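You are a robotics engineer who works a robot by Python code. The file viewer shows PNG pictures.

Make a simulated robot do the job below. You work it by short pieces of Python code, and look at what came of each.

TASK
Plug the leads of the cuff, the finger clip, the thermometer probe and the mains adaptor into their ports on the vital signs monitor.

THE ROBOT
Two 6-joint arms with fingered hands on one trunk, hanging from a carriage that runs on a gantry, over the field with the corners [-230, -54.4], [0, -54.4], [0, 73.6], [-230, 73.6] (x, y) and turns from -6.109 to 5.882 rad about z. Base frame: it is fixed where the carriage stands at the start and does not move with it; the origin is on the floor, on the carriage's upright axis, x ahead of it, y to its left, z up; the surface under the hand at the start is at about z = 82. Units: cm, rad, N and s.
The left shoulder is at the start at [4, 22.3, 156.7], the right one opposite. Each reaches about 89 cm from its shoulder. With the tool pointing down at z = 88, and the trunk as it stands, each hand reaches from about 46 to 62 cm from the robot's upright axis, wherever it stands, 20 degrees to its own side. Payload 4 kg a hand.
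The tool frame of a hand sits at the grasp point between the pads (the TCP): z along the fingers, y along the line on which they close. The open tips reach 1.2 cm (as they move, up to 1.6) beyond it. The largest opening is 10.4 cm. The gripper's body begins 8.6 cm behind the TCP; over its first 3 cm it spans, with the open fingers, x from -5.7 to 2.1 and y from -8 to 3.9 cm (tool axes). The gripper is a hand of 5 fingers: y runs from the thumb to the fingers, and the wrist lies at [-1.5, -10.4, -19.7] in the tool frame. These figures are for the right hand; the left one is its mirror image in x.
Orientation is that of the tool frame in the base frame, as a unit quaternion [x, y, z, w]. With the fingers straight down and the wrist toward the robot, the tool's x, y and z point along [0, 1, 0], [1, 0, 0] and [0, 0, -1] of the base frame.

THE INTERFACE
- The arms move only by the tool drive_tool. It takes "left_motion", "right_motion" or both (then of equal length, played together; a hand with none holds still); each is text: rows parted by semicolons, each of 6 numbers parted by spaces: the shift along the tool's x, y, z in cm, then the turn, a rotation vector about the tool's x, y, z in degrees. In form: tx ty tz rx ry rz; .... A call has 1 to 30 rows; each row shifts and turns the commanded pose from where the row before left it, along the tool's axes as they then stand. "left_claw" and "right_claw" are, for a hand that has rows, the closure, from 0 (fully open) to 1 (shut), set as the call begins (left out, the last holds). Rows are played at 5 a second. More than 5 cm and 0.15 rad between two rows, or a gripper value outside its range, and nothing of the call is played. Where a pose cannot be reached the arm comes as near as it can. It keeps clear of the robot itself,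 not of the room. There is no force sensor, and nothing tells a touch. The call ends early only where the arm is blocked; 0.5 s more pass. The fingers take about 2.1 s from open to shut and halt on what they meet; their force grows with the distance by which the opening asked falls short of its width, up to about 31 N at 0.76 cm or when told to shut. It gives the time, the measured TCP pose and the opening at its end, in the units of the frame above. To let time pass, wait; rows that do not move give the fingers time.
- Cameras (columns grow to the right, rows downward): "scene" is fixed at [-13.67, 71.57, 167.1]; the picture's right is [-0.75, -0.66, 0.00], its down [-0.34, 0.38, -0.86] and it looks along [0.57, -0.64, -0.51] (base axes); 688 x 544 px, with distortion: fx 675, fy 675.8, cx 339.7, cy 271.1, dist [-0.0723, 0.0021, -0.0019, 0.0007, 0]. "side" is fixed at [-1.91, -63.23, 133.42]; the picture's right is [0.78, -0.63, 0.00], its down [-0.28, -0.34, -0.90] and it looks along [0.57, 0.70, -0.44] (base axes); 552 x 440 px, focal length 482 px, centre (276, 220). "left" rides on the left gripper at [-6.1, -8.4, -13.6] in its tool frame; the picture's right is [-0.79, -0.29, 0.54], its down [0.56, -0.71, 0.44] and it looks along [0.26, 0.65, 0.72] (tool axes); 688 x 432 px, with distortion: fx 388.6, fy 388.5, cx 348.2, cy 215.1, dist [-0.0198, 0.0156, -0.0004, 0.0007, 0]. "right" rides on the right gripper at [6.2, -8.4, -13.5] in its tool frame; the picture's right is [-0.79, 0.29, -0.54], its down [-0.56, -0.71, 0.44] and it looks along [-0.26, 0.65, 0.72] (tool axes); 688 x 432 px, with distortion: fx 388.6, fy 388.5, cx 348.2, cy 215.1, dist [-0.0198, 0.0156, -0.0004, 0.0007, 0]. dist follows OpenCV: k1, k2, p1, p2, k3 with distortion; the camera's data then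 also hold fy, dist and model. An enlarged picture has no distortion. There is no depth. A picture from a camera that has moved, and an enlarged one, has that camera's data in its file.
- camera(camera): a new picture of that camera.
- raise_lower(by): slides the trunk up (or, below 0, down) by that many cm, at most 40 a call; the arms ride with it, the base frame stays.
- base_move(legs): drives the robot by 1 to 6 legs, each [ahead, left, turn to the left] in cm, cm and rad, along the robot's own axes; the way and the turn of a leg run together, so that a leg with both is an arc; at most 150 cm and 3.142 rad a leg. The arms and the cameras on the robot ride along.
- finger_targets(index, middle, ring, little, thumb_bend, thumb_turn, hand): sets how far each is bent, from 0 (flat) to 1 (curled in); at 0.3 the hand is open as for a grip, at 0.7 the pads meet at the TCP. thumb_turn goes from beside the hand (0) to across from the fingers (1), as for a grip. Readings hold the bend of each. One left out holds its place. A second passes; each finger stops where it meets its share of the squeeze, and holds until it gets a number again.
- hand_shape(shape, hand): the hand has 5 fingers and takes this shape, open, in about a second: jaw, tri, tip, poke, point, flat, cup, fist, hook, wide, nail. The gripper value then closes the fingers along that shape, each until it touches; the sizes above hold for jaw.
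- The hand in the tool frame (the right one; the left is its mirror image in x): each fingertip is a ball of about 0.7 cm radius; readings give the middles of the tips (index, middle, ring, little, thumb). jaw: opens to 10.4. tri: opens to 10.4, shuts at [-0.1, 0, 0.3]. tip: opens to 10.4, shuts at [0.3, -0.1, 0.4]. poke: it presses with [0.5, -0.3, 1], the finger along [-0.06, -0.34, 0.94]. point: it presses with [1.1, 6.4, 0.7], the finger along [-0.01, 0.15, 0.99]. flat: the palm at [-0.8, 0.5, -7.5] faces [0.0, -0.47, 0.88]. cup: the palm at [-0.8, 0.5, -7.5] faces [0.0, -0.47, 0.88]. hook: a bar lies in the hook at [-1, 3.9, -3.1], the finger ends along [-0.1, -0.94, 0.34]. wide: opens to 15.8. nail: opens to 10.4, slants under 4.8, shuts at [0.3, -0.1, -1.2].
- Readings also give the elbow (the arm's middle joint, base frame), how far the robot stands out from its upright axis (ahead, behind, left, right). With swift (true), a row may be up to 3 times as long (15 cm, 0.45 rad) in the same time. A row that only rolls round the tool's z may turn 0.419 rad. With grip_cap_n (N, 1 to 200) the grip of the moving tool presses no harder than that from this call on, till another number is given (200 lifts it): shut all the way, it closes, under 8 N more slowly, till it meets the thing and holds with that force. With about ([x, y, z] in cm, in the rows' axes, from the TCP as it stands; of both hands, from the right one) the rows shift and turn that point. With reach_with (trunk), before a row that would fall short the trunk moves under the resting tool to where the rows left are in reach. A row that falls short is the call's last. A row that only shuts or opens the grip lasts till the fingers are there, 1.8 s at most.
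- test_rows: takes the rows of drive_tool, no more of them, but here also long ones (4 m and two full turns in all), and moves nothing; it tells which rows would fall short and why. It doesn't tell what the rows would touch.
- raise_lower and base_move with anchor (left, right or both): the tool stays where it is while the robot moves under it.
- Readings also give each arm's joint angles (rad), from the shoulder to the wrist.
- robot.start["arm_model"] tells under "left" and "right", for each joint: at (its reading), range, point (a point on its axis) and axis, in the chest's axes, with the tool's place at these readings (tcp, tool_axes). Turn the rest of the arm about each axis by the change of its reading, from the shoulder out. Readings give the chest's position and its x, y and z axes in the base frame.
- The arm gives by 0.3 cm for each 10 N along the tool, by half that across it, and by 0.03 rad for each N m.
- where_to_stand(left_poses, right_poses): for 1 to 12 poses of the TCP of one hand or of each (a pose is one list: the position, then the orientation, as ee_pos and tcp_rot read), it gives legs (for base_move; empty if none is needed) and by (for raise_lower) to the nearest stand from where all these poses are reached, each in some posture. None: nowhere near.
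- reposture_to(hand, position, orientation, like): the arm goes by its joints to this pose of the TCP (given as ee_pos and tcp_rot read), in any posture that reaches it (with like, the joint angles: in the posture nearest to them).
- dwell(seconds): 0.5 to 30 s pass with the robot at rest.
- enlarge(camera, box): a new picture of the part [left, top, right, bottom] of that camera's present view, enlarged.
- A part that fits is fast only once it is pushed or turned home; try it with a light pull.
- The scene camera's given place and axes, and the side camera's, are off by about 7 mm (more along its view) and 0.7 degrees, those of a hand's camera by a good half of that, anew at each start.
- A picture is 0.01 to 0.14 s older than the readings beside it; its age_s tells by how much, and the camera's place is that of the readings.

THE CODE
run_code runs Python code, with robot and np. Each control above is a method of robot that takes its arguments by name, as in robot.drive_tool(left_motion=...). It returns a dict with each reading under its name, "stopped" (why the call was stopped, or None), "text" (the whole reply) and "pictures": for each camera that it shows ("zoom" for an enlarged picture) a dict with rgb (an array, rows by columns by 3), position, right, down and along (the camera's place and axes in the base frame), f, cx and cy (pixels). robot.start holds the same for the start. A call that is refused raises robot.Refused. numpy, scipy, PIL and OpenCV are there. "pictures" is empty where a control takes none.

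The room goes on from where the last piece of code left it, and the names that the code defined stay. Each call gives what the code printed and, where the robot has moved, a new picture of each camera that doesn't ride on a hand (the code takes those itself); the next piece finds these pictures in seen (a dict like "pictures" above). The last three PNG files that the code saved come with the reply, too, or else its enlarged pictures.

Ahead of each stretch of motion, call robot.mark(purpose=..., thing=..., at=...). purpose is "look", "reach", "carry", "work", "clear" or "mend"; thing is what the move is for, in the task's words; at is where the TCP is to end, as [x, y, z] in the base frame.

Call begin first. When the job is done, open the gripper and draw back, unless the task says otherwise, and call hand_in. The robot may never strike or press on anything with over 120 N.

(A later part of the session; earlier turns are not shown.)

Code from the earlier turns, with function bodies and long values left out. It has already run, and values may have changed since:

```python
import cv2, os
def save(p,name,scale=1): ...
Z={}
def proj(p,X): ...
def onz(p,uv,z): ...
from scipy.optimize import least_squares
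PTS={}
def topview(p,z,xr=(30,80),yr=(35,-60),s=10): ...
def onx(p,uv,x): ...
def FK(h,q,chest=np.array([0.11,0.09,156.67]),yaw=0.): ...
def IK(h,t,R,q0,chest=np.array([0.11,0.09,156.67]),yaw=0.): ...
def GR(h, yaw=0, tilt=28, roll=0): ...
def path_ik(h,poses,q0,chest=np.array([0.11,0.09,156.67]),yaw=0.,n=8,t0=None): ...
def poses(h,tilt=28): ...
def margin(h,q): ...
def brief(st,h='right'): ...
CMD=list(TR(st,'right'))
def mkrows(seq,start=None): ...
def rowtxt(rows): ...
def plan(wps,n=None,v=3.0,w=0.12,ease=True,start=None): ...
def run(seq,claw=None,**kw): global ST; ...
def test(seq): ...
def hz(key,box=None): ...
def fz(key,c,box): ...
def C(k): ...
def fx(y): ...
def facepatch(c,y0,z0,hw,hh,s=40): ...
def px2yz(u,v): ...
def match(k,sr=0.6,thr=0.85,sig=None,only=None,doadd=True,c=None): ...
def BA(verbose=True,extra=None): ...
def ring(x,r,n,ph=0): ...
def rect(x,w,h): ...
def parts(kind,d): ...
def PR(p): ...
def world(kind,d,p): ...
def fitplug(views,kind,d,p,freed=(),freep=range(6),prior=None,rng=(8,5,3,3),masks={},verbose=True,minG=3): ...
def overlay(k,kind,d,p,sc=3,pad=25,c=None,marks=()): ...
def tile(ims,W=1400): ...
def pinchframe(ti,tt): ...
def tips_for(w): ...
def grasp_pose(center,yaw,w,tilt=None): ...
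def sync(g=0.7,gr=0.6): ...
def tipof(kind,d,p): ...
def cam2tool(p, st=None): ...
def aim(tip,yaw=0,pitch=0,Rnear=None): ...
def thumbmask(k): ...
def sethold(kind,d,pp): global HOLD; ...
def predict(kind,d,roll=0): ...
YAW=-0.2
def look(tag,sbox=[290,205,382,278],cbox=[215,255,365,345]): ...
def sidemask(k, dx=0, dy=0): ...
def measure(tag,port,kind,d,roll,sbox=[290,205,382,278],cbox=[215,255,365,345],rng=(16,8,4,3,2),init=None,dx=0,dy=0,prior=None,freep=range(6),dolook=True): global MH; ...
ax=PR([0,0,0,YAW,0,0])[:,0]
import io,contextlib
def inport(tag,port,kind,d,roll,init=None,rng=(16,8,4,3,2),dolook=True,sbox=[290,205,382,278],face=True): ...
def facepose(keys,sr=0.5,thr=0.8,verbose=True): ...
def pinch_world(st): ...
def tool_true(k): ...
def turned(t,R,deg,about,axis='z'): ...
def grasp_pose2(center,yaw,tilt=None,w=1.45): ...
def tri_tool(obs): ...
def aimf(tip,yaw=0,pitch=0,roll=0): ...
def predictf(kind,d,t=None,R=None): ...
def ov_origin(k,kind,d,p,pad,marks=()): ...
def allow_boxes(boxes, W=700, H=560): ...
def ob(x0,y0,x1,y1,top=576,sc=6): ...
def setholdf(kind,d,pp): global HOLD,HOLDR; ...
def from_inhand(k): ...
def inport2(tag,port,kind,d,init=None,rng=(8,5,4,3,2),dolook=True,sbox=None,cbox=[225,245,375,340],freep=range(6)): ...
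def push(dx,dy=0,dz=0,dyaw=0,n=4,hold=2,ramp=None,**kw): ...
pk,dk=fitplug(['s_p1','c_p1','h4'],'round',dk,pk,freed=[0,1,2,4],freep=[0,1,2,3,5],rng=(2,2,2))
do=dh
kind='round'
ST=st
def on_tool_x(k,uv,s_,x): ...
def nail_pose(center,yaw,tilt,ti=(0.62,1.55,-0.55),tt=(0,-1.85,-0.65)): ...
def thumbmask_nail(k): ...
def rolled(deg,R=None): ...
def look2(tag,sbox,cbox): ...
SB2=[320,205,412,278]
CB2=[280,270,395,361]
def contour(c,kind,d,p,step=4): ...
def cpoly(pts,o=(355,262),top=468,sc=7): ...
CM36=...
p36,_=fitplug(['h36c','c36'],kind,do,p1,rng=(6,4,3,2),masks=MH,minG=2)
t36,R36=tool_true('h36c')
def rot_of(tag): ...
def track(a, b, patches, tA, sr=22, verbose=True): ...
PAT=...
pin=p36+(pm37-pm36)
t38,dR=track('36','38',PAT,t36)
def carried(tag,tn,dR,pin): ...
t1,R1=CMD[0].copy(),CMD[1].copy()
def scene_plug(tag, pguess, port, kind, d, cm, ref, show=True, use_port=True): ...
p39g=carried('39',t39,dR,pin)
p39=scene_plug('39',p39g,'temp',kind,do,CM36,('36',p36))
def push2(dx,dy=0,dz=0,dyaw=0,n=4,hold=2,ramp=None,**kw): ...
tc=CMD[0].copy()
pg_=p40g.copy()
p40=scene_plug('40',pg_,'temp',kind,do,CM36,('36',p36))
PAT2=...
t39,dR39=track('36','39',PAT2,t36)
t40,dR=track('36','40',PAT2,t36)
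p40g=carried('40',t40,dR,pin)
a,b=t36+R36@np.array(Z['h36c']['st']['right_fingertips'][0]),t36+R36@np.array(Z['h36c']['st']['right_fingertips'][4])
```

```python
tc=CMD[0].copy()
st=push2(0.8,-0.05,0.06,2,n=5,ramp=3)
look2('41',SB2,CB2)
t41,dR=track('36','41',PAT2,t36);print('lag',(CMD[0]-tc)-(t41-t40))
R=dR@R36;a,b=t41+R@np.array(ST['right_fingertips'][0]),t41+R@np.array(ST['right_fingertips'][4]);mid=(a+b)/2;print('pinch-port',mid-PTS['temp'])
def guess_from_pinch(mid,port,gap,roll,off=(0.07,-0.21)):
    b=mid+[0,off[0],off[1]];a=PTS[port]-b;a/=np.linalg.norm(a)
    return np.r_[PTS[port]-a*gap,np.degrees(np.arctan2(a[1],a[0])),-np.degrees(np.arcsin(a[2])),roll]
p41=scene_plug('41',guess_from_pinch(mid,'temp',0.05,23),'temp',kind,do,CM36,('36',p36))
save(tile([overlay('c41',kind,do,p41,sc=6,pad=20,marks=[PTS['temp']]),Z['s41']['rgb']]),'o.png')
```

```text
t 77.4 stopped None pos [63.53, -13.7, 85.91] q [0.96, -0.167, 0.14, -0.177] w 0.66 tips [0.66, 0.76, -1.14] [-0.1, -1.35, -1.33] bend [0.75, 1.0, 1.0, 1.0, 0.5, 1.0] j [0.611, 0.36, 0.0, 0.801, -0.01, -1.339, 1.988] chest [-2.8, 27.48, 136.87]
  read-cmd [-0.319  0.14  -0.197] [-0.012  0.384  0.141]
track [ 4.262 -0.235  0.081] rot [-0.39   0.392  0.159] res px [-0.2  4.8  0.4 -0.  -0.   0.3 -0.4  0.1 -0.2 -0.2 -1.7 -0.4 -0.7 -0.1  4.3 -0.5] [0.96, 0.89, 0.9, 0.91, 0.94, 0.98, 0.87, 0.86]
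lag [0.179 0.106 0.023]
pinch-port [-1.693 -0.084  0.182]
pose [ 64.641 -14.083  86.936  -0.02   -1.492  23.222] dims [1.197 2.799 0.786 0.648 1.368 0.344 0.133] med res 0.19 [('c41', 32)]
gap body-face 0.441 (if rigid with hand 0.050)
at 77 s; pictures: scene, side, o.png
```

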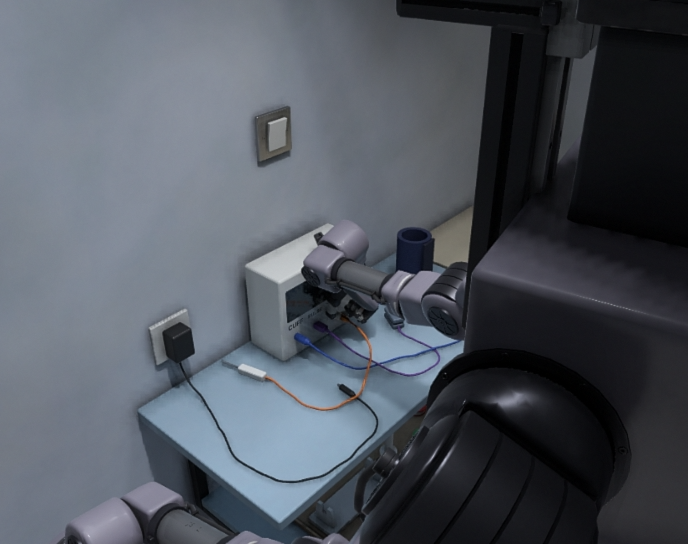

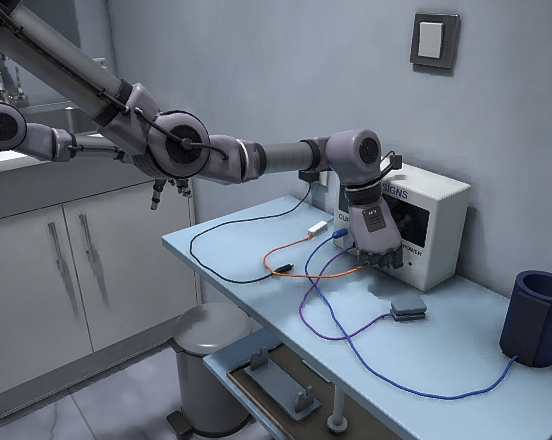

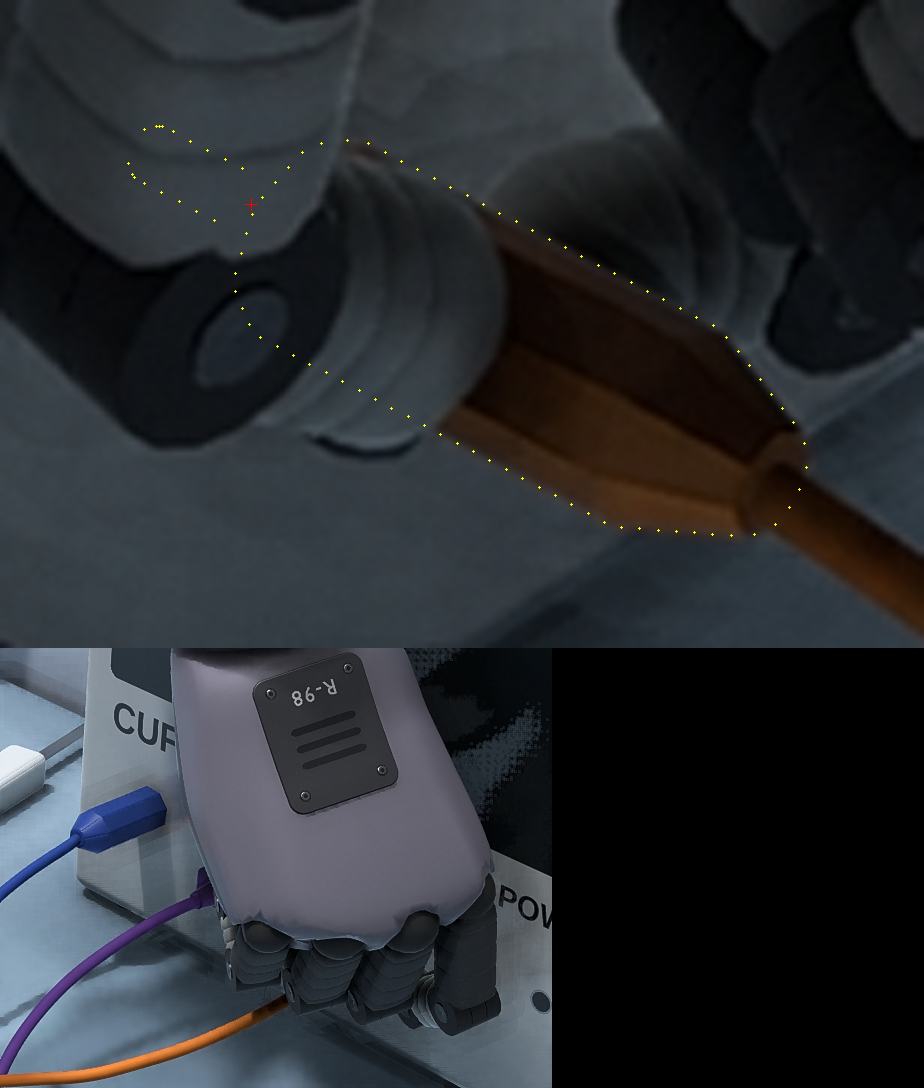

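```python
t1,R1=CMD[0].copy(),CMD[1].copy();pc=t1+R1@np.array([0.3,-0.27,-1.25])
tt_,Rt_=turned(t1,R1,-5,pc,'y')
tgt=(tt_+np.array([-2.15,0.03,-0.26]),Rt_)
robot.mark(purpose='mend',thing="the thermometer probe's plug",at=tgt[0].round(1).tolist())
mid_=(t1+[-0.35,0,-0.1],R1)
st=run([mid_,mid_]+plan([tgt],n=4,start=mid_),claw=0.8)
look2('42',SB2,CB2)
with contextlib.redirect_stdout(io.StringIO()) as f: ms=facepose(['h42a','h42b'],thr=0.7)
print({k:list(v) for k,v in ms.items()},f.getvalue().strip().split('\n')[-1])
t42,R42=tool_true('h42c');print('closed pinch - port',t42+R42@np.array([0.3,-0.27,-1.25])-PTS['temp'],'lag',CMD[0]-t42)
save(tile([overlay('h42c',kind,do,p41,sc=2,pad=100,marks=[PTS['temp']]),overlay('c42',kind,do,p41,sc=5,pad=40,marks=[PTS['temp']])]),'o.png')
```

```text
t 79.0 stopped None pos [61.75, -13.76, 85.61] q [0.952, -0.159, 0.185, -0.183] w 2.15 tips [0.71, 1.58, -1.26] [-0.06, -1.91, -1.28] bend [0.72, 0.93, 0.95, 0.96, 0.5, 1.0] j [0.431, 0.38, 0.0, 1.054, 0.028, -1.337, 2.058] chest [-2.72, 27.5, 136.79]
  read-cmd [-0.061  0.05  -0.249] [-0.188  0.026  0.042]
{'h42a': ['power'], 'h42b': []} pose corr [-0.151 -0.012 -0.018] [ 0.009 -0.076 -0.01 ] rms 0.06 max 0.08
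closed pinch - port [-3.476  0.063 -0.084] lag [ 0.021 -0.016  0.265]
at 79 s; pictures: scene, side, o.png
```

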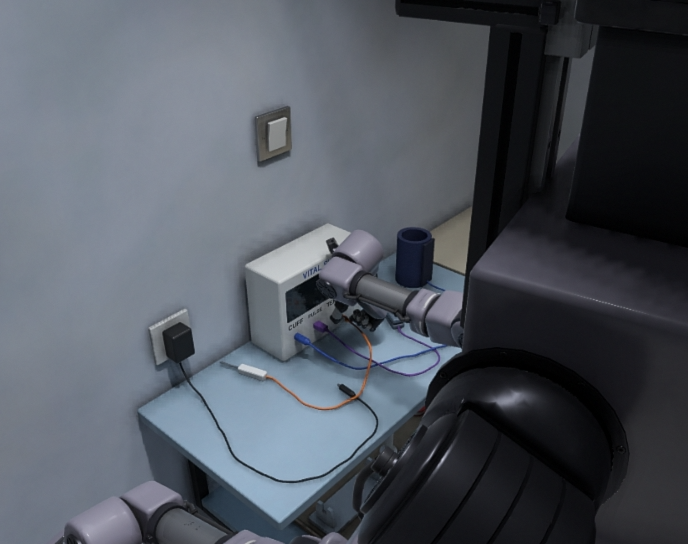

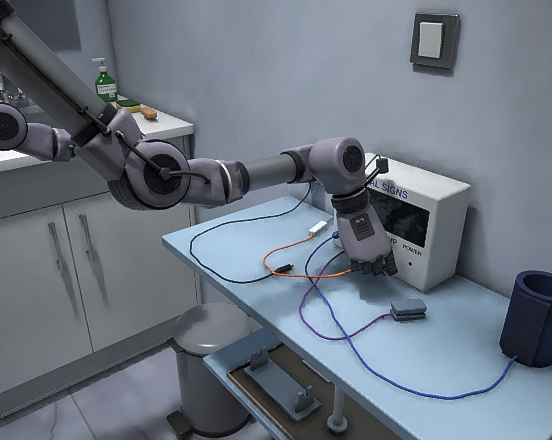

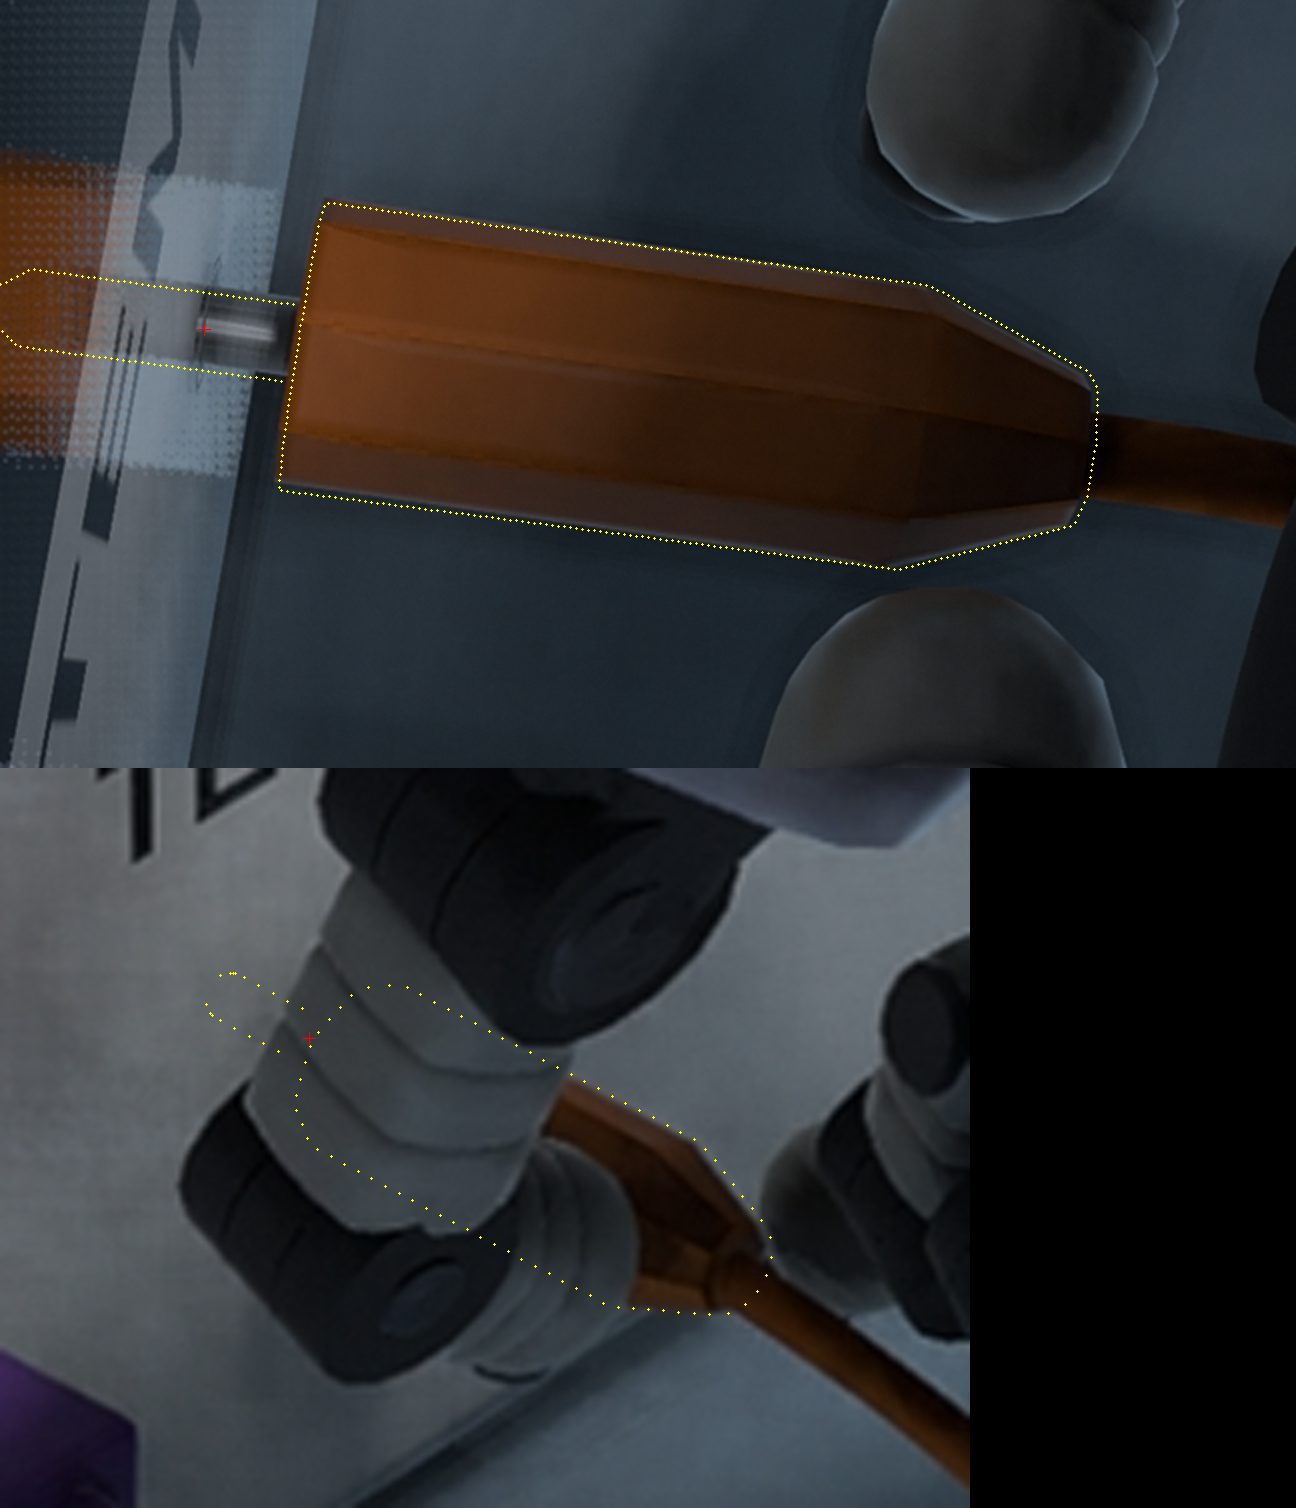

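```python
t1,R1=CMD[0].copy(),CMD[1].copy()
seq=[(t1+[0,-0.03,0.03],R1)]*5+[(t1+ax*s+[0,-0.03,z],R1) for s,z in((0.2,0.1),(0.4,0.17),(0.6,0.22),(0.8,0.25),(0.95,0.25),(0.95,0.25),(0.95,0.25))]
robot.mark(purpose='work',thing="the thermometer probe's plug",at=seq[-1][0].round(1).tolist())
st=run(seq,claw=1.0,grip_cap_n=12)
look2('43',SB2,CB2)
t,R=cam2tool(Z['h43c']);print('pinch-port',t+R@((np.array(st['right_fingertips'][0])+st['right_fingertips'][4])/2)-PTS['temp'])
ph_=np.r_[PTS['temp'],YAW,0,23]
save(tile([cv2.resize(Z['h43c']['rgb'],None,fx=1.7,fy=1.7),overlay('c43',kind,do,ph_,sc=5,pad=40,marks=[PTS['temp']])]),'o.png')
```

```text
t 82.4 stopped None pos [62.13, -13.93, 85.68] q [0.953, -0.161, 0.183, -0.182] w 0.66 tips [0.69, 0.67, -1.32] [-0.32, -1.16, -1.48] bend [0.75, 1.0, 1.0, 1.0, 0.5, 1.0] j [0.464, 0.379, 0.0, 1.012, 0.024, -1.33, 2.049] chest [-2.88, 27.35, 136.83]
  read-cmd [-0.631 -0.086 -0.429] [-0.239  0.326 -0.137]
pinch-port [-3.411 -0.138  0.066]
at 82 s; pictures: scene, side, o.png
```

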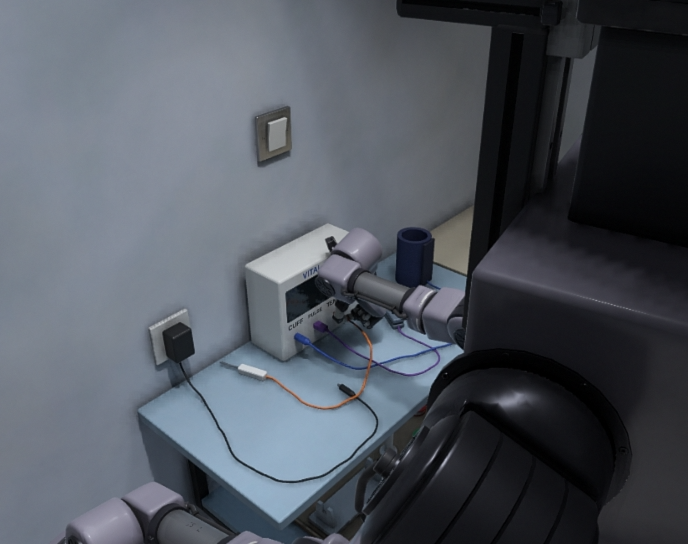

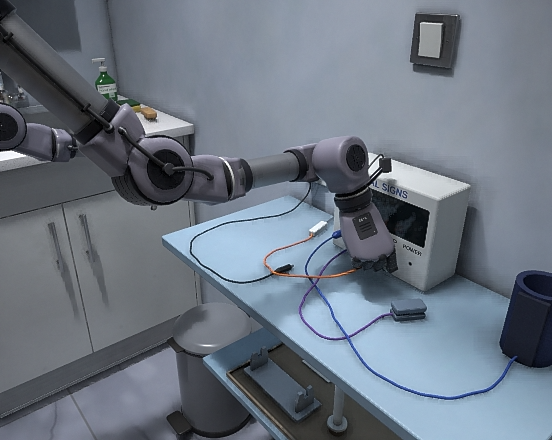

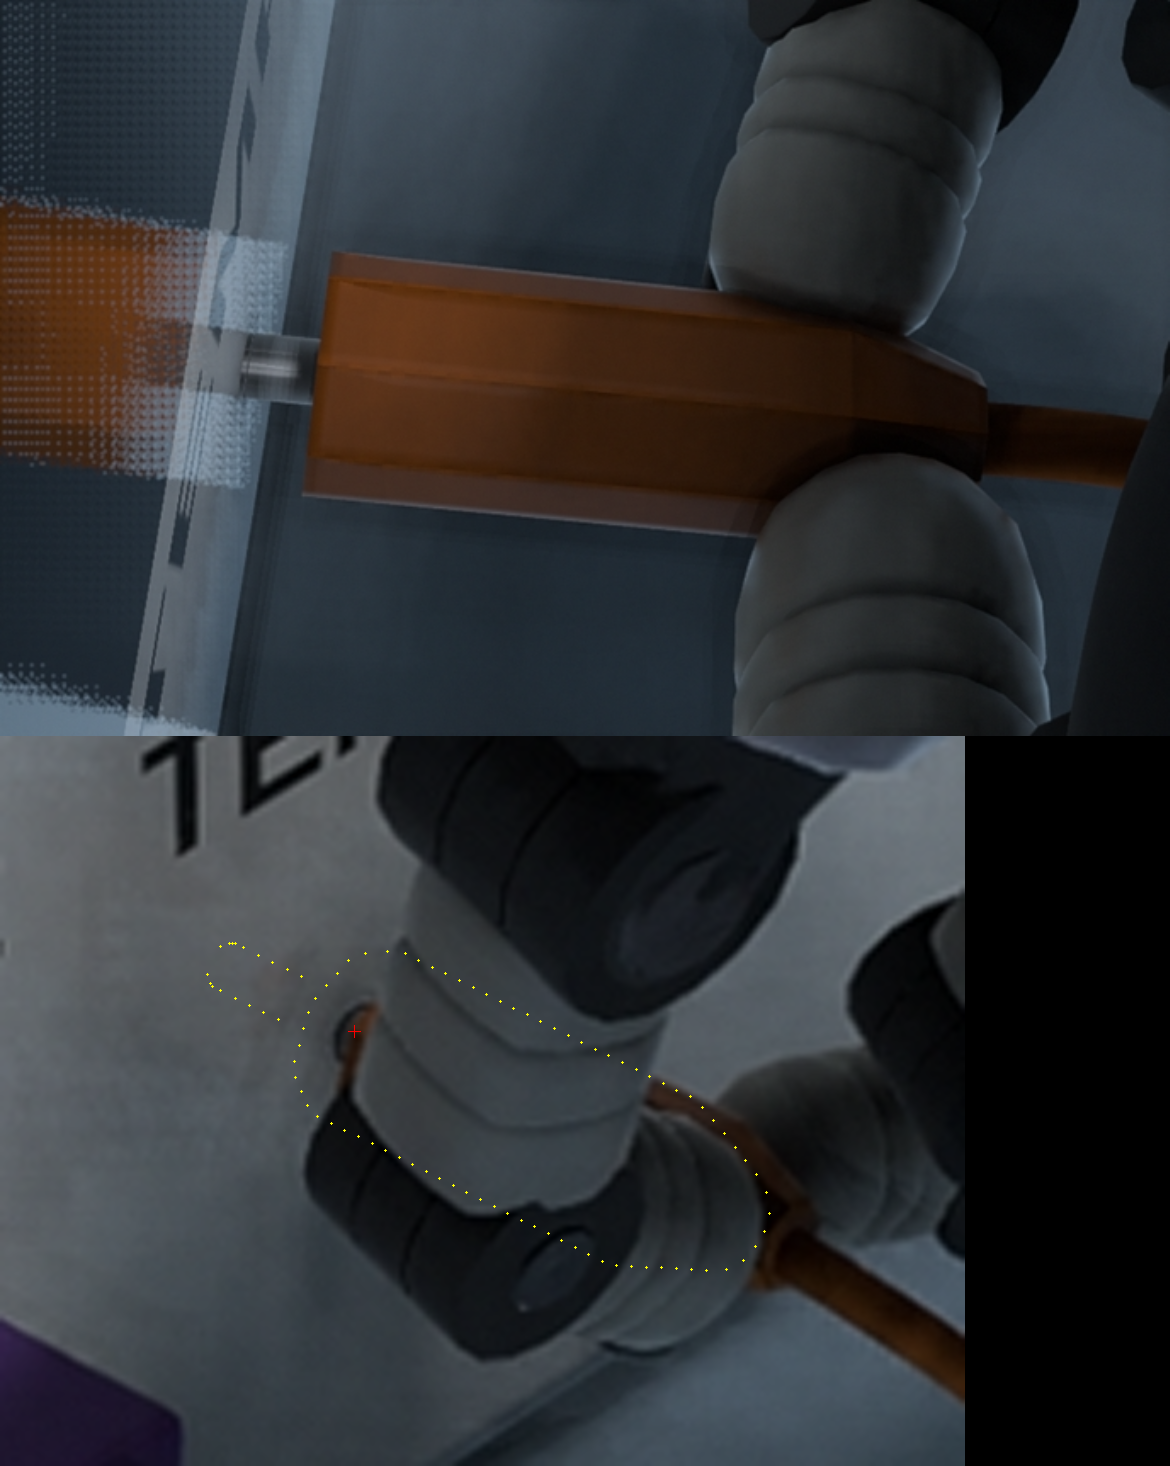

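```python
pm42,_=fitplug(['h42c'],kind,do,p41,rng=(6,4,3,2),masks={'h42c':[[(-50,-50),(135,-50),(95,480),(-50,480)]]},minG=2)
pq=pm42.copy();pq[3]+=2
m=[[(-50,-50),(165,-50),(125,480),(-50,480)],[(415,-50),(700,-50),(700,215),(540,205),(415,180)],[(425,330),(470,275),(540,260),(700,290),(700,480),(425,480)]]
pm43,_=fitplug(['h43c'],kind,do,pq,rng=(25,14,8,4,3,2),masks={'h43c':m},minG=2)
def fit_scene_tail(tag,port,d,p0):
    c=C('c'+tag);return c
save(tile([overlay('h43c',kind,do,pm43,sc=2,pad=60)]),'o.png')
# tail seen by the scene camera: stop 42 against stop 43
save(tile([cv2.resize(Z[k]['rgb'][255:345,385:475],None,fx=7,fy=7,interpolation=cv2.INTER_CUBIC) for k in('c42','c43')]),'o2.png')
for dyaw,dpit in((0,0),(2.3,0),(0,2)): 
    a=PR([0,0,0,dyaw,dpit,0])[:,0];print(dyaw,dpit,(proj(C('c43'),PTS['temp']-a*(0.4+3.585))-[385,255])*7)
print((proj(C('c43'),p41[:3]-PR(p41)[:,0]*3.585)-[385,255])*7)
```

```text
pose [ 64.661 -14.12   86.833  -0.729  -0.646  23.526] dims [1.197 2.799 0.786 0.648 1.368 0.344 0.133] med res 0.16 [('h42c', 260)]
pose [ 64.536 -14.121  86.872   1.752  -1.574  21.28 ] dims [1.197 2.799 0.786 0.648 1.368 0.344 0.133] med res 0.14 [('h43c', 188)]
0 0 [154.841 284.829]
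2.3 0 [175.586 270.529]
0 2 [154.519 261.523]
[159.433 307.968]
at 82 s; pictures: o.png, o2.png
```

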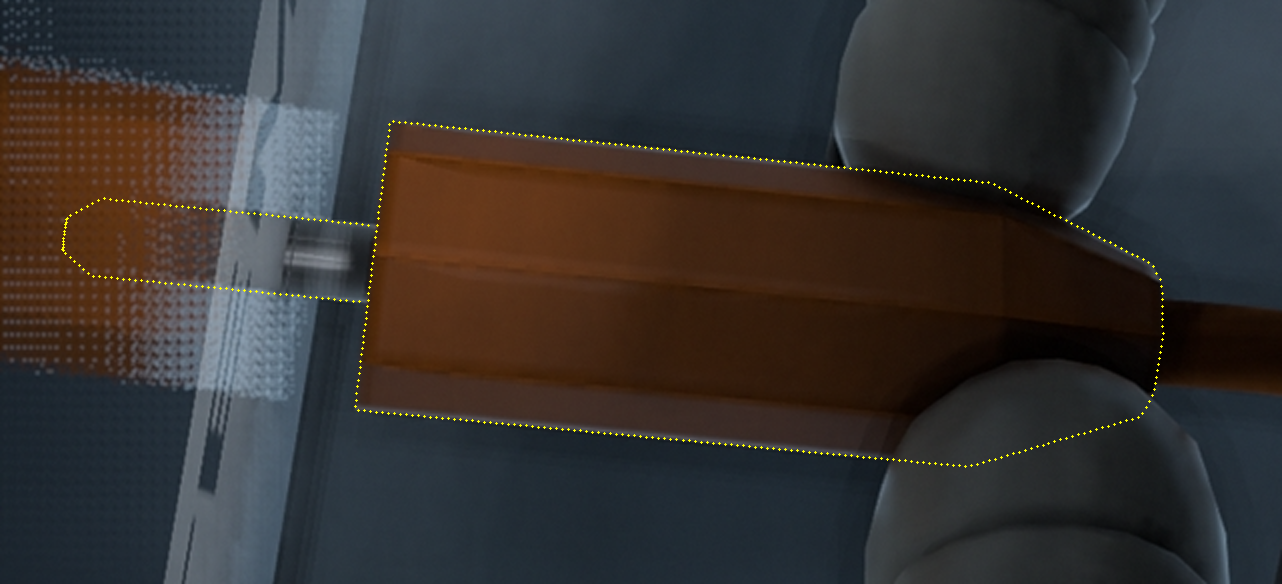

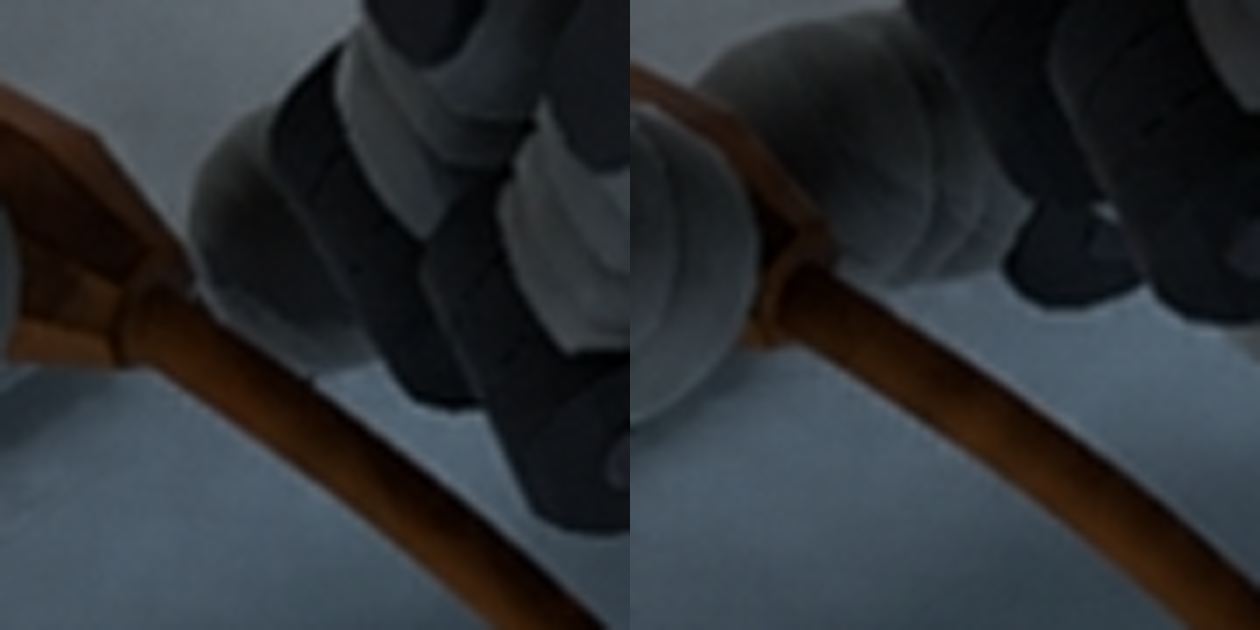

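```python
st=push2(0.25,0.17,0.13,-5,n=4,hold=2,ramp=3)
look2('44',SB2,CB2)
pq=pm43.copy();pq[3]=0;pq[4]=0
save(tile([cv2.resize(Z['h44c']['rgb'],None,fx=1.7,fy=1.7),overlay('c44',kind,do,ph_,sc=5,pad=40,marks=[PTS['temp']])]),'o.png')
```

```text
t 83.8 stopped None pos [62.45, -13.7, 85.77] q [0.945, -0.201, 0.191, -0.174] w 0.6 tips [0.7, 0.79, -1.21] [-0.22, -1.23, -1.35] bend [0.75, 1.0, 1.0, 1.0, 0.5, 1.0] j [0.489, 0.361, 0.0, 0.983, -0.01, -1.349, 2.131] chest [-2.85, 27.34, 136.83]
  read-cmd [-0.585 -0.015 -0.469] [-0.228  0.286  0.013]
at 84 s; pictures: scene, side, o.png
```

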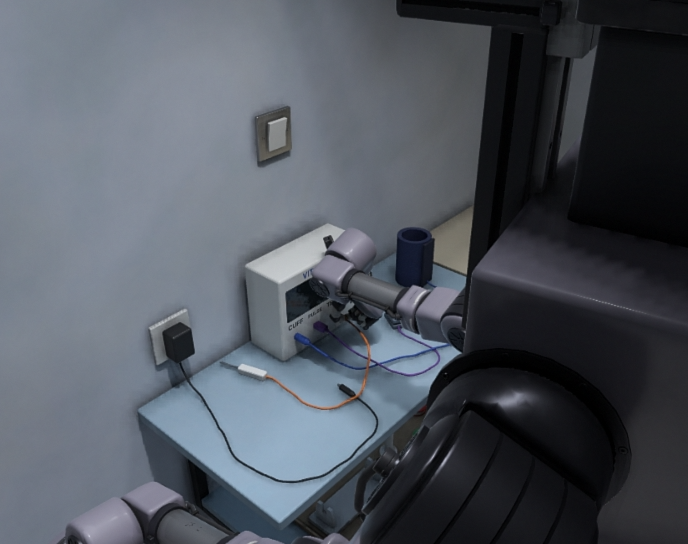

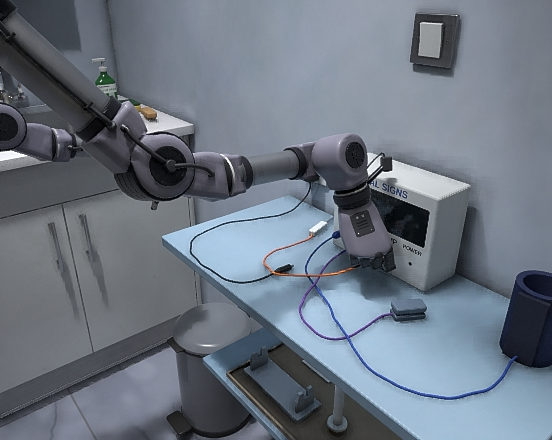

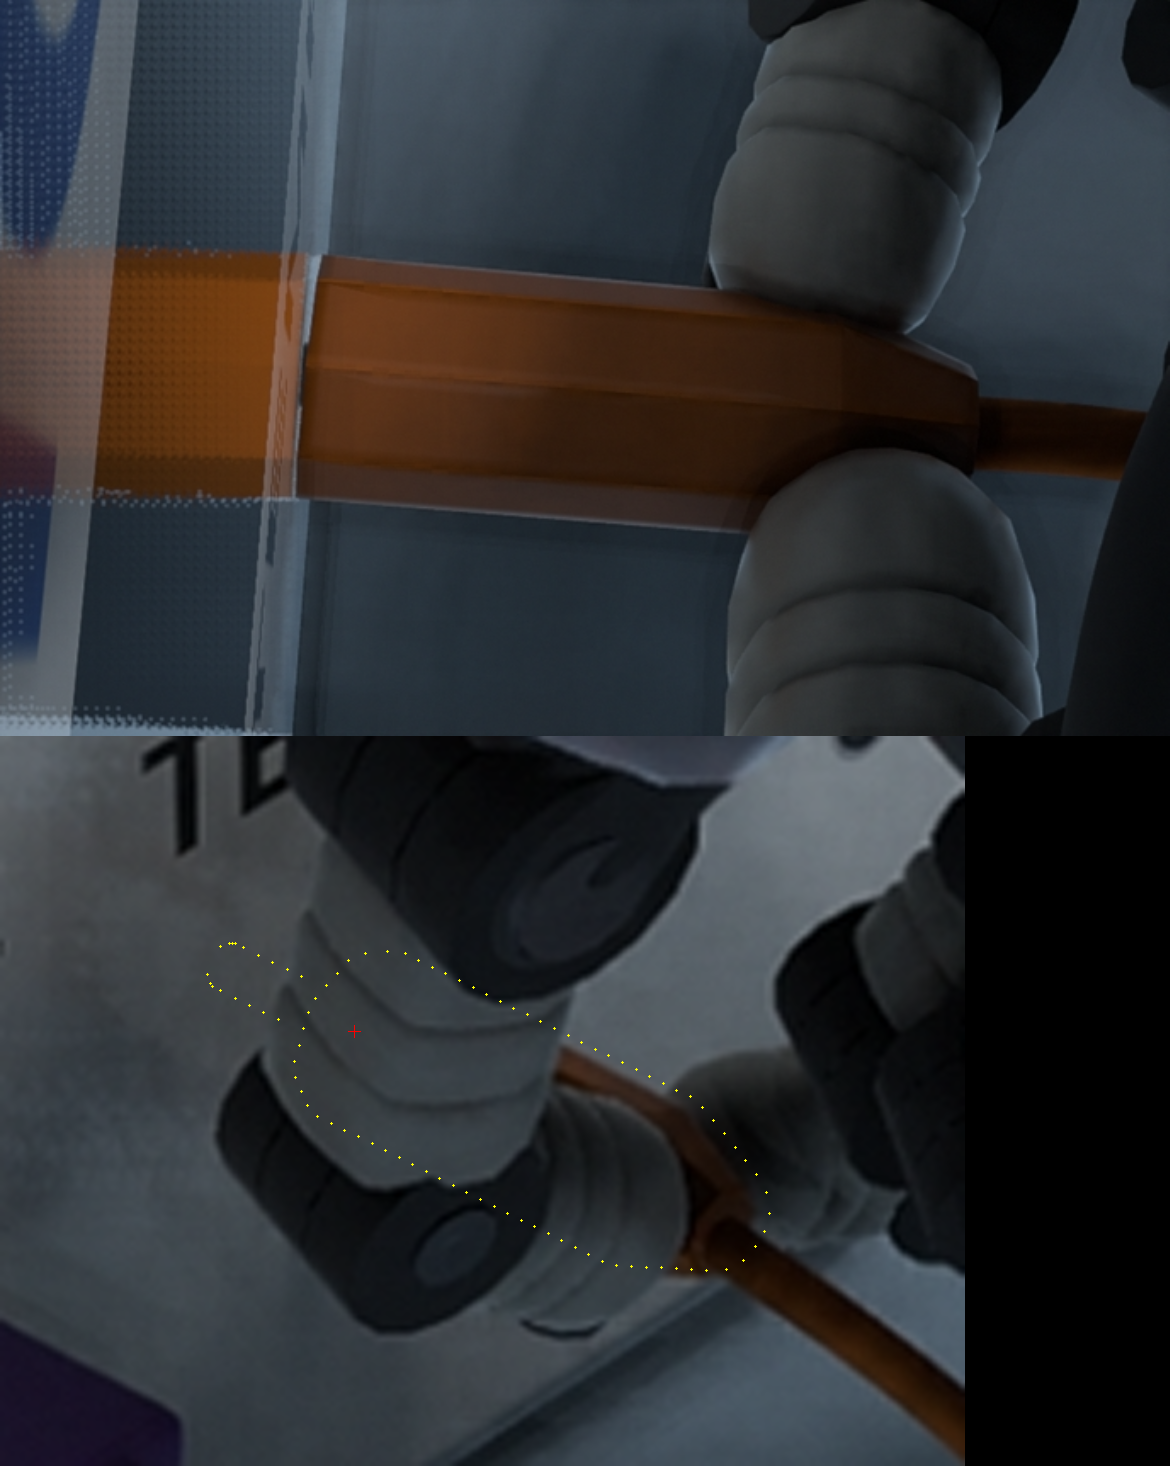

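```python
st=push2(0.18,-0.09,0.03,0,n=2,hold=2)
hz('h45c',[250,235,400,330])
t1,R1=CMD[0].copy(),CMD[1].copy()
seq=[(t1+ax*s+[0,y,z],R1) for s,y,z in((-0.3,0,-0.1),(-0.6,-0.03,-0.22),(-0.9,-0.05,-0.32),(-0.9,-0.05,-0.32))]
robot.mark(purpose='work',thing="the thermometer probe's plug",at=seq[-1][0].round(1).tolist())
st=run(seq)
look2('46',SB2,CB2)
save(tile([cv2.resize(Z[k]['rgb'][100:350,80:620],None,fx=2.2,fy=2.2) for k in('h45c','h46c')]),'o.png')
fz('s46t','side',[185,205,365,348]);fz('c46t','scene',[215,330,400,476]);fz('s46k','side',[245,235,337,308]);fz('c46k','scene',[295,350,410,441])
save(np.vstack([topview(Z['s46t'],82.3,(36,76),(28,-25),16),topview(Z['c46t'],82.3,(36,76),(28,-25),16)]),'top.png')
save(tile([overlay('s46k',kind,dk,pk,sc=3,pad=70),overlay('c46k',kind,dk,pk,sc=3,pad=70)]),'o2.png')
```

```text
t 84.7 stopped None pos [62.46, -13.69, 85.97] q [0.945, -0.2, 0.189, -0.177] w 0.57 tips [0.7, 0.79, -1.21] [-0.22, -1.23, -1.35] bend [0.75, 1.0, 1.0, 1.0, 0.5, 1.0] j [0.496, 0.363, 0.0, 0.972, -0.005, -1.347, 2.128] chest [-2.92, 27.35, 136.83]
  read-cmd [-0.755  0.086 -0.299] [0.12  0.414 0.228]
t 85.6 stopped None pos [62.21, -13.75, 85.84] q [0.945, -0.199, 0.192, -0.177] w 0.49 tips [0.66, 0.65, -1.18] [-0.16, -1.17, -1.29] bend [0.75, 1.0, 1.0, 1.0, 0.5, 1.0] j [0.469, 0.367, 0.0, 1.007, 0.003, -1.351, 2.135] chest [-2.76, 27.4, 136.87]
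  read-cmd [-0.105  0.073 -0.109] [0.029 0.069 0.276]
at 86 s; pictures: scene, side, o.png, top.png, o2.png
```

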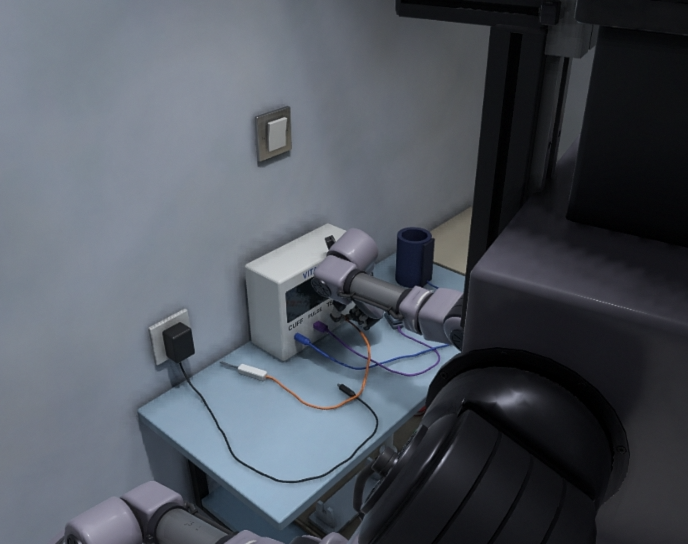

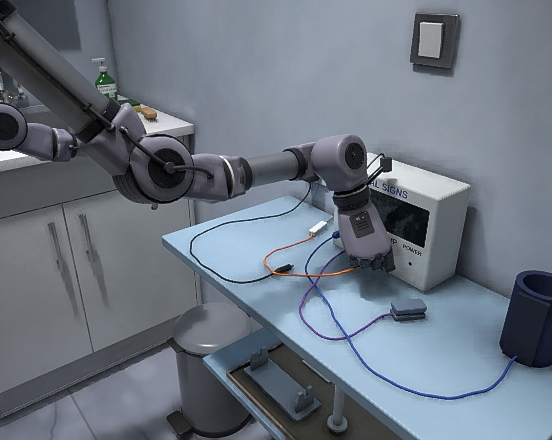

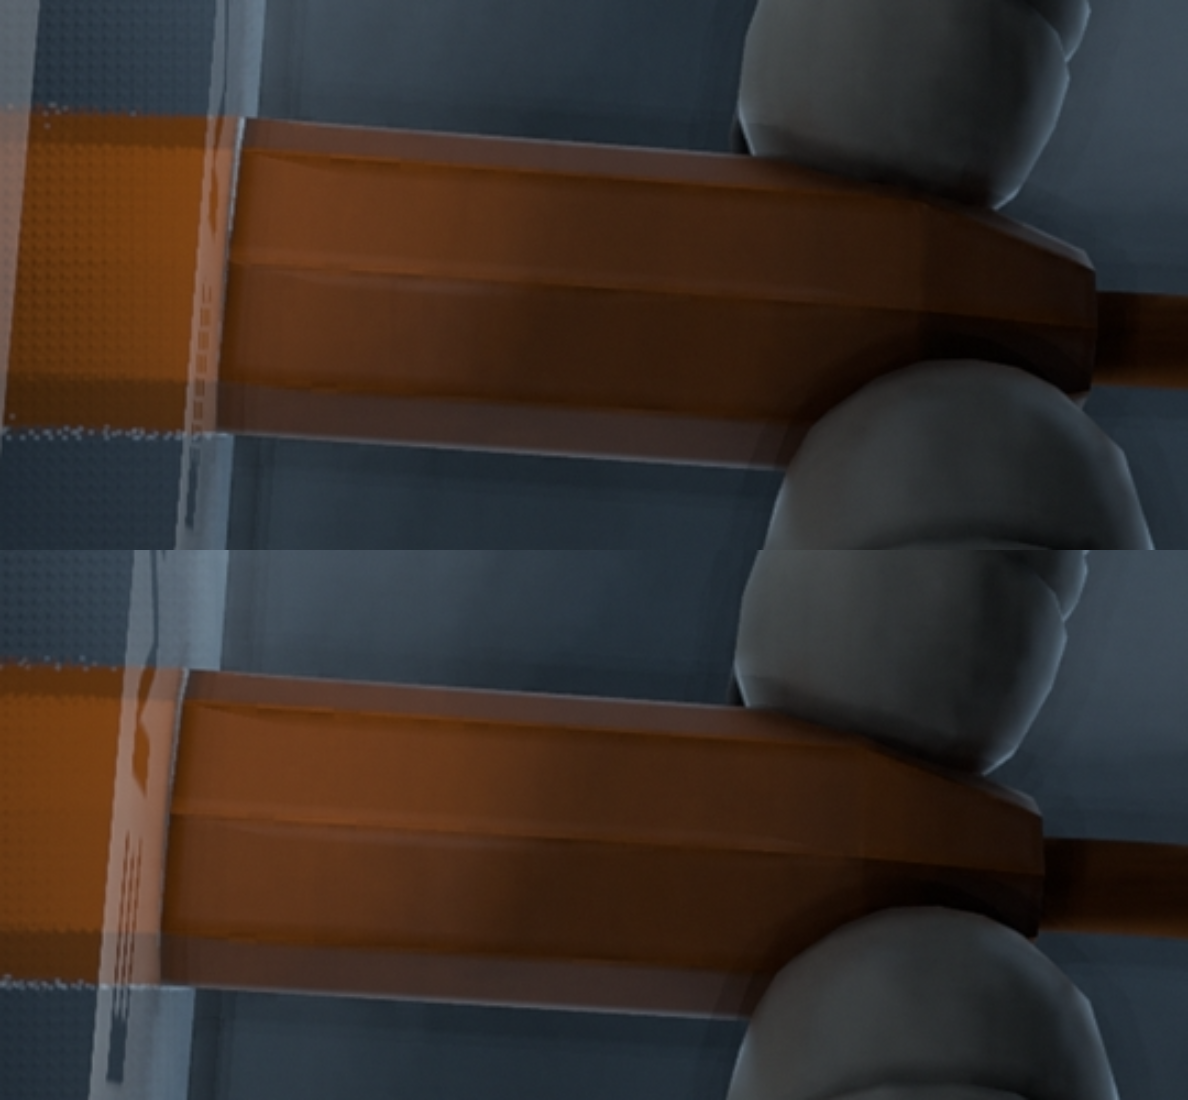

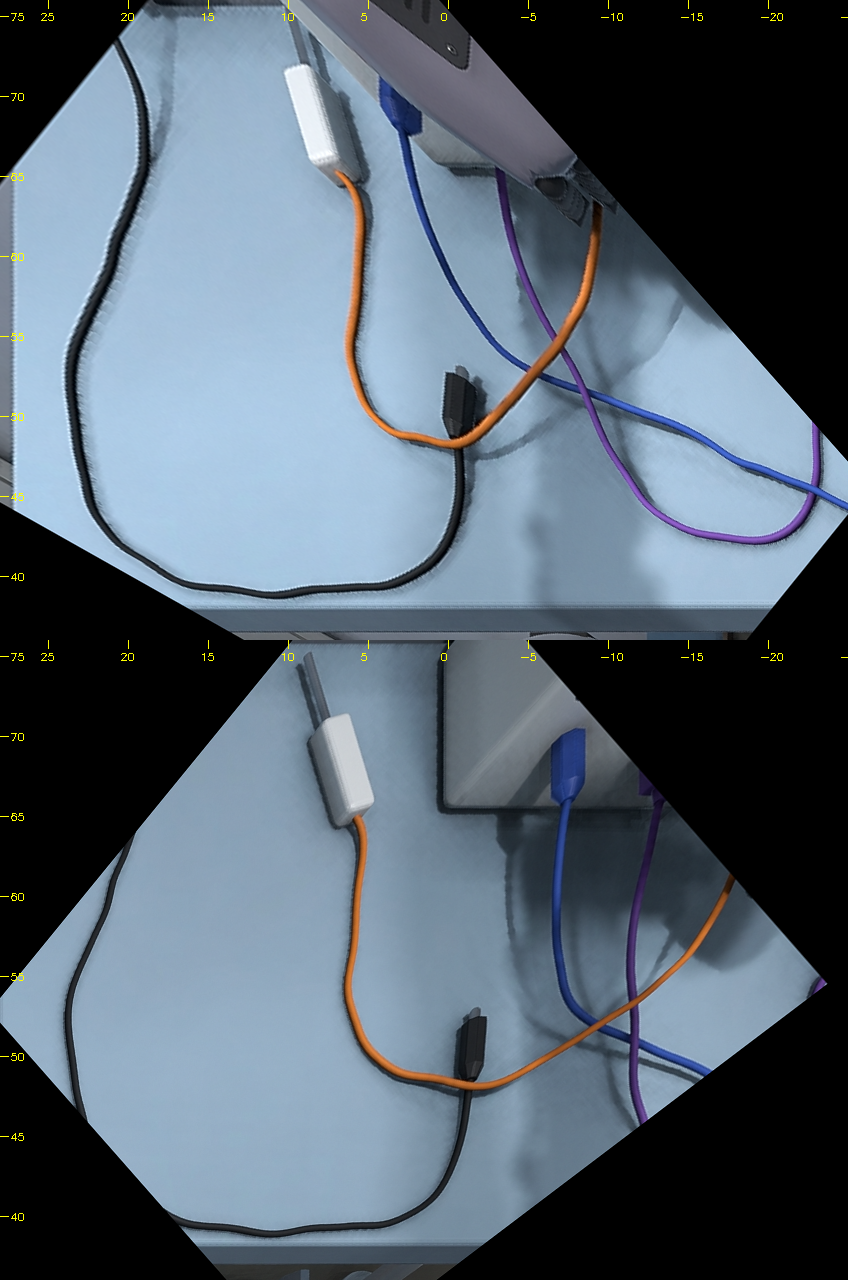

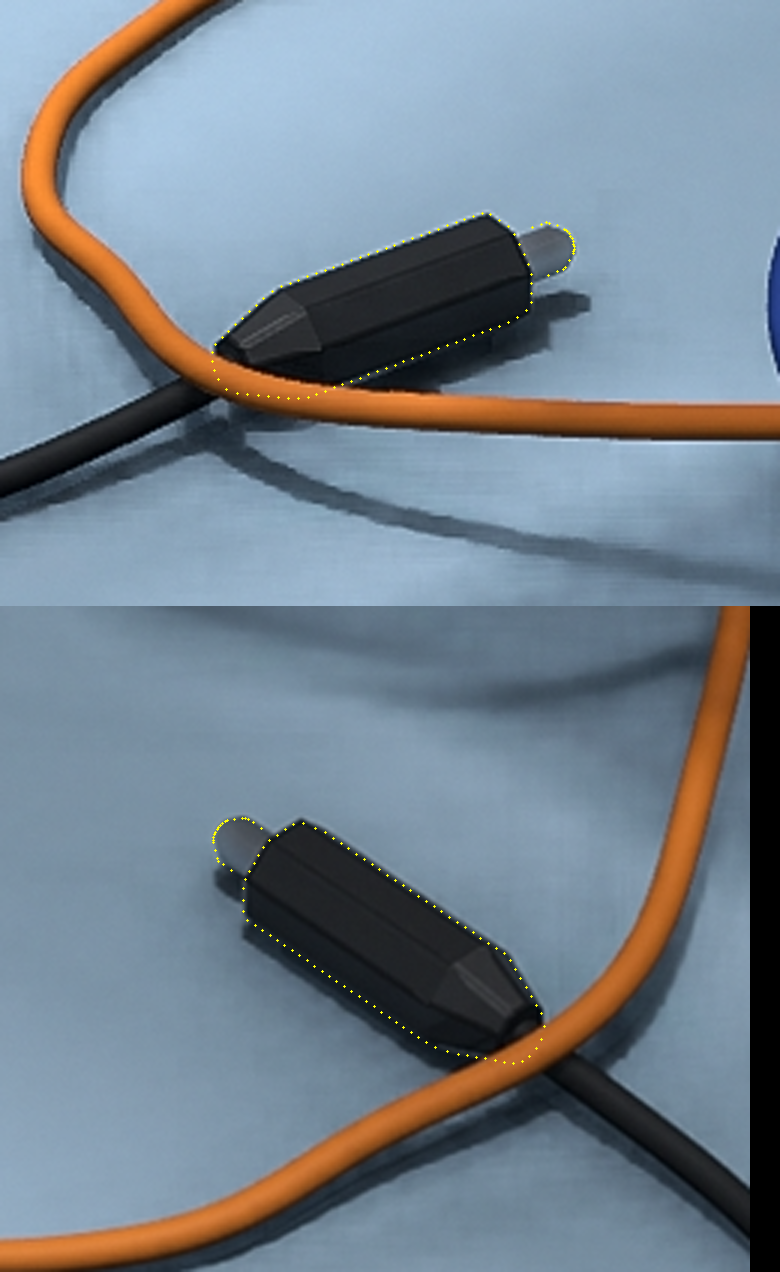

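```python
from scipy.ndimage import distance_transform_edt
from scipy.spatial import cKDTree
def colmask(p,col):
    a=p['rgb'].astype(float);r,g,b=a[...,0],a[...,1],a[...,2]
    if col=='orange': return (r>b*1.5+8)&(r>g*1.15)
    if col=='blue': return (b>g*1.45)&(b>r*1.8)
    if col=='purple': return (r>g*1.3)&(b>g*1.6)
def ridge(p,col):
    m=colmask(p,col);D=cv2.GaussianBlur(distance_transform_edt(m).astype(np.float32),(0,0),1.0)
    k=(D>=cv2.dilate(D,np.ones((3,3)))*0.85)&(D>0.9);ys,xs=np.nonzero(k);return np.c_[xs,ys].astype(float)
def cable3d(col,init,views):
    T=[(C(k),cKDTree(ridge(Z[k],col))) for k in views];X0=np.array(init,float)
    def res(x):
        X=x.reshape(-1,3);out=[]
        for c,t in T:
            uv=proj(c,X);_,i=t.query(uv,k=6);Q=t.data[i];mu=Q.mean(1);dd=np.gradient(uv,axis=0);n=np.c_[dd[:,1],-dd[:,0]];n/=np.linalg.norm(n,axis=1)[:,None]
            out.append(((uv-mu)*n).sum(1))
        tg_=np.gradient(X0,axis=0);tg_/=np.linalg.norm(tg_,axis=1)[:,None]
        return np.r_[np.concatenate(out),((X-X0)*tg_).sum(1)*5,(np.diff(X,3,axis=0)*1.5).ravel(),(X-X0).ravel()*0.3]
    return least_squares(res,X0.ravel(),loss='soft_l1',diff_step=1e-4).x.reshape(-1,3)
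init=[(56,6,82.2),(53,6,82.2),(50.5,5.2,82.2),(48.8,3.4,82.3),(48.1,1.2,82.7),(47.7,-1.0,83),(47.9,-3,83.4),(48.8,-5,83.9),(50.2,-7.2,84.5),(51.8,-9.3,85.1),(53.8,-11.3,85.7),(56,-12.8,86.3)]
OC=cable3d('orange',init,['s46t','c46t']);print(OC)
BC=cable3d('blue',[(60,-3.1,86.9),(58,-3.3,86.5),(56,-3.8,85.7),(54,-4.6,84.7),(52.3,-6,83.7),(51.2,-8,83.1),(50.5,-10.3,82.7),(49.7,-12.5,82.4)],['s46t','c46t']);print(BC)
PC=cable3d('purple',[(60,-8.6,86.8),(57.5,-8.8,86.3),(55,-9.1,85.4),(52.5,-9.5,84.4),(50,-10,83.5),(47.5,-10.8,82.8)],['s46t','c46t']);print(PC)
```

```text
[[ 56.004   6.02   82.239]
 [ 52.976   6.022  82.236]
 [ 50.599   5.101  82.295]
 [ 48.937   3.39   82.513]
 [ 48.099   1.198  82.874]
 [ 47.597  -0.977  82.996]
 [ 47.933  -2.985  83.322]
 [ 48.928  -4.995  83.758]
 [ 50.261  -7.225  84.248]
 [ 51.857  -9.525  84.761]
 [ 53.636 -11.63   85.339]
 [ 55.971 -12.96   85.909]]
[[ 60.069  -3.093  86.615]
 [ 58.091  -3.221  86.18 ]
 [ 55.955  -3.636  85.637]
 [ 53.746  -4.459  84.961]
 [ 51.805  -5.827  84.277]
 [ 50.744  -7.942  83.821]
 [ 50.144 -10.281  83.451]
 [ 49.498 -12.544  83.158]]
[[ 60.002  -8.351  86.742]
 [ 57.447  -8.223  86.187]
 [ 54.877  -8.399  85.451]
 [ 52.374  -9.166  84.63 ]
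 [ 49.919 -10.115  83.832]
 [ 47.395 -10.804  83.135]]
at 86 s; pictures: none, as the robot has not moved
```

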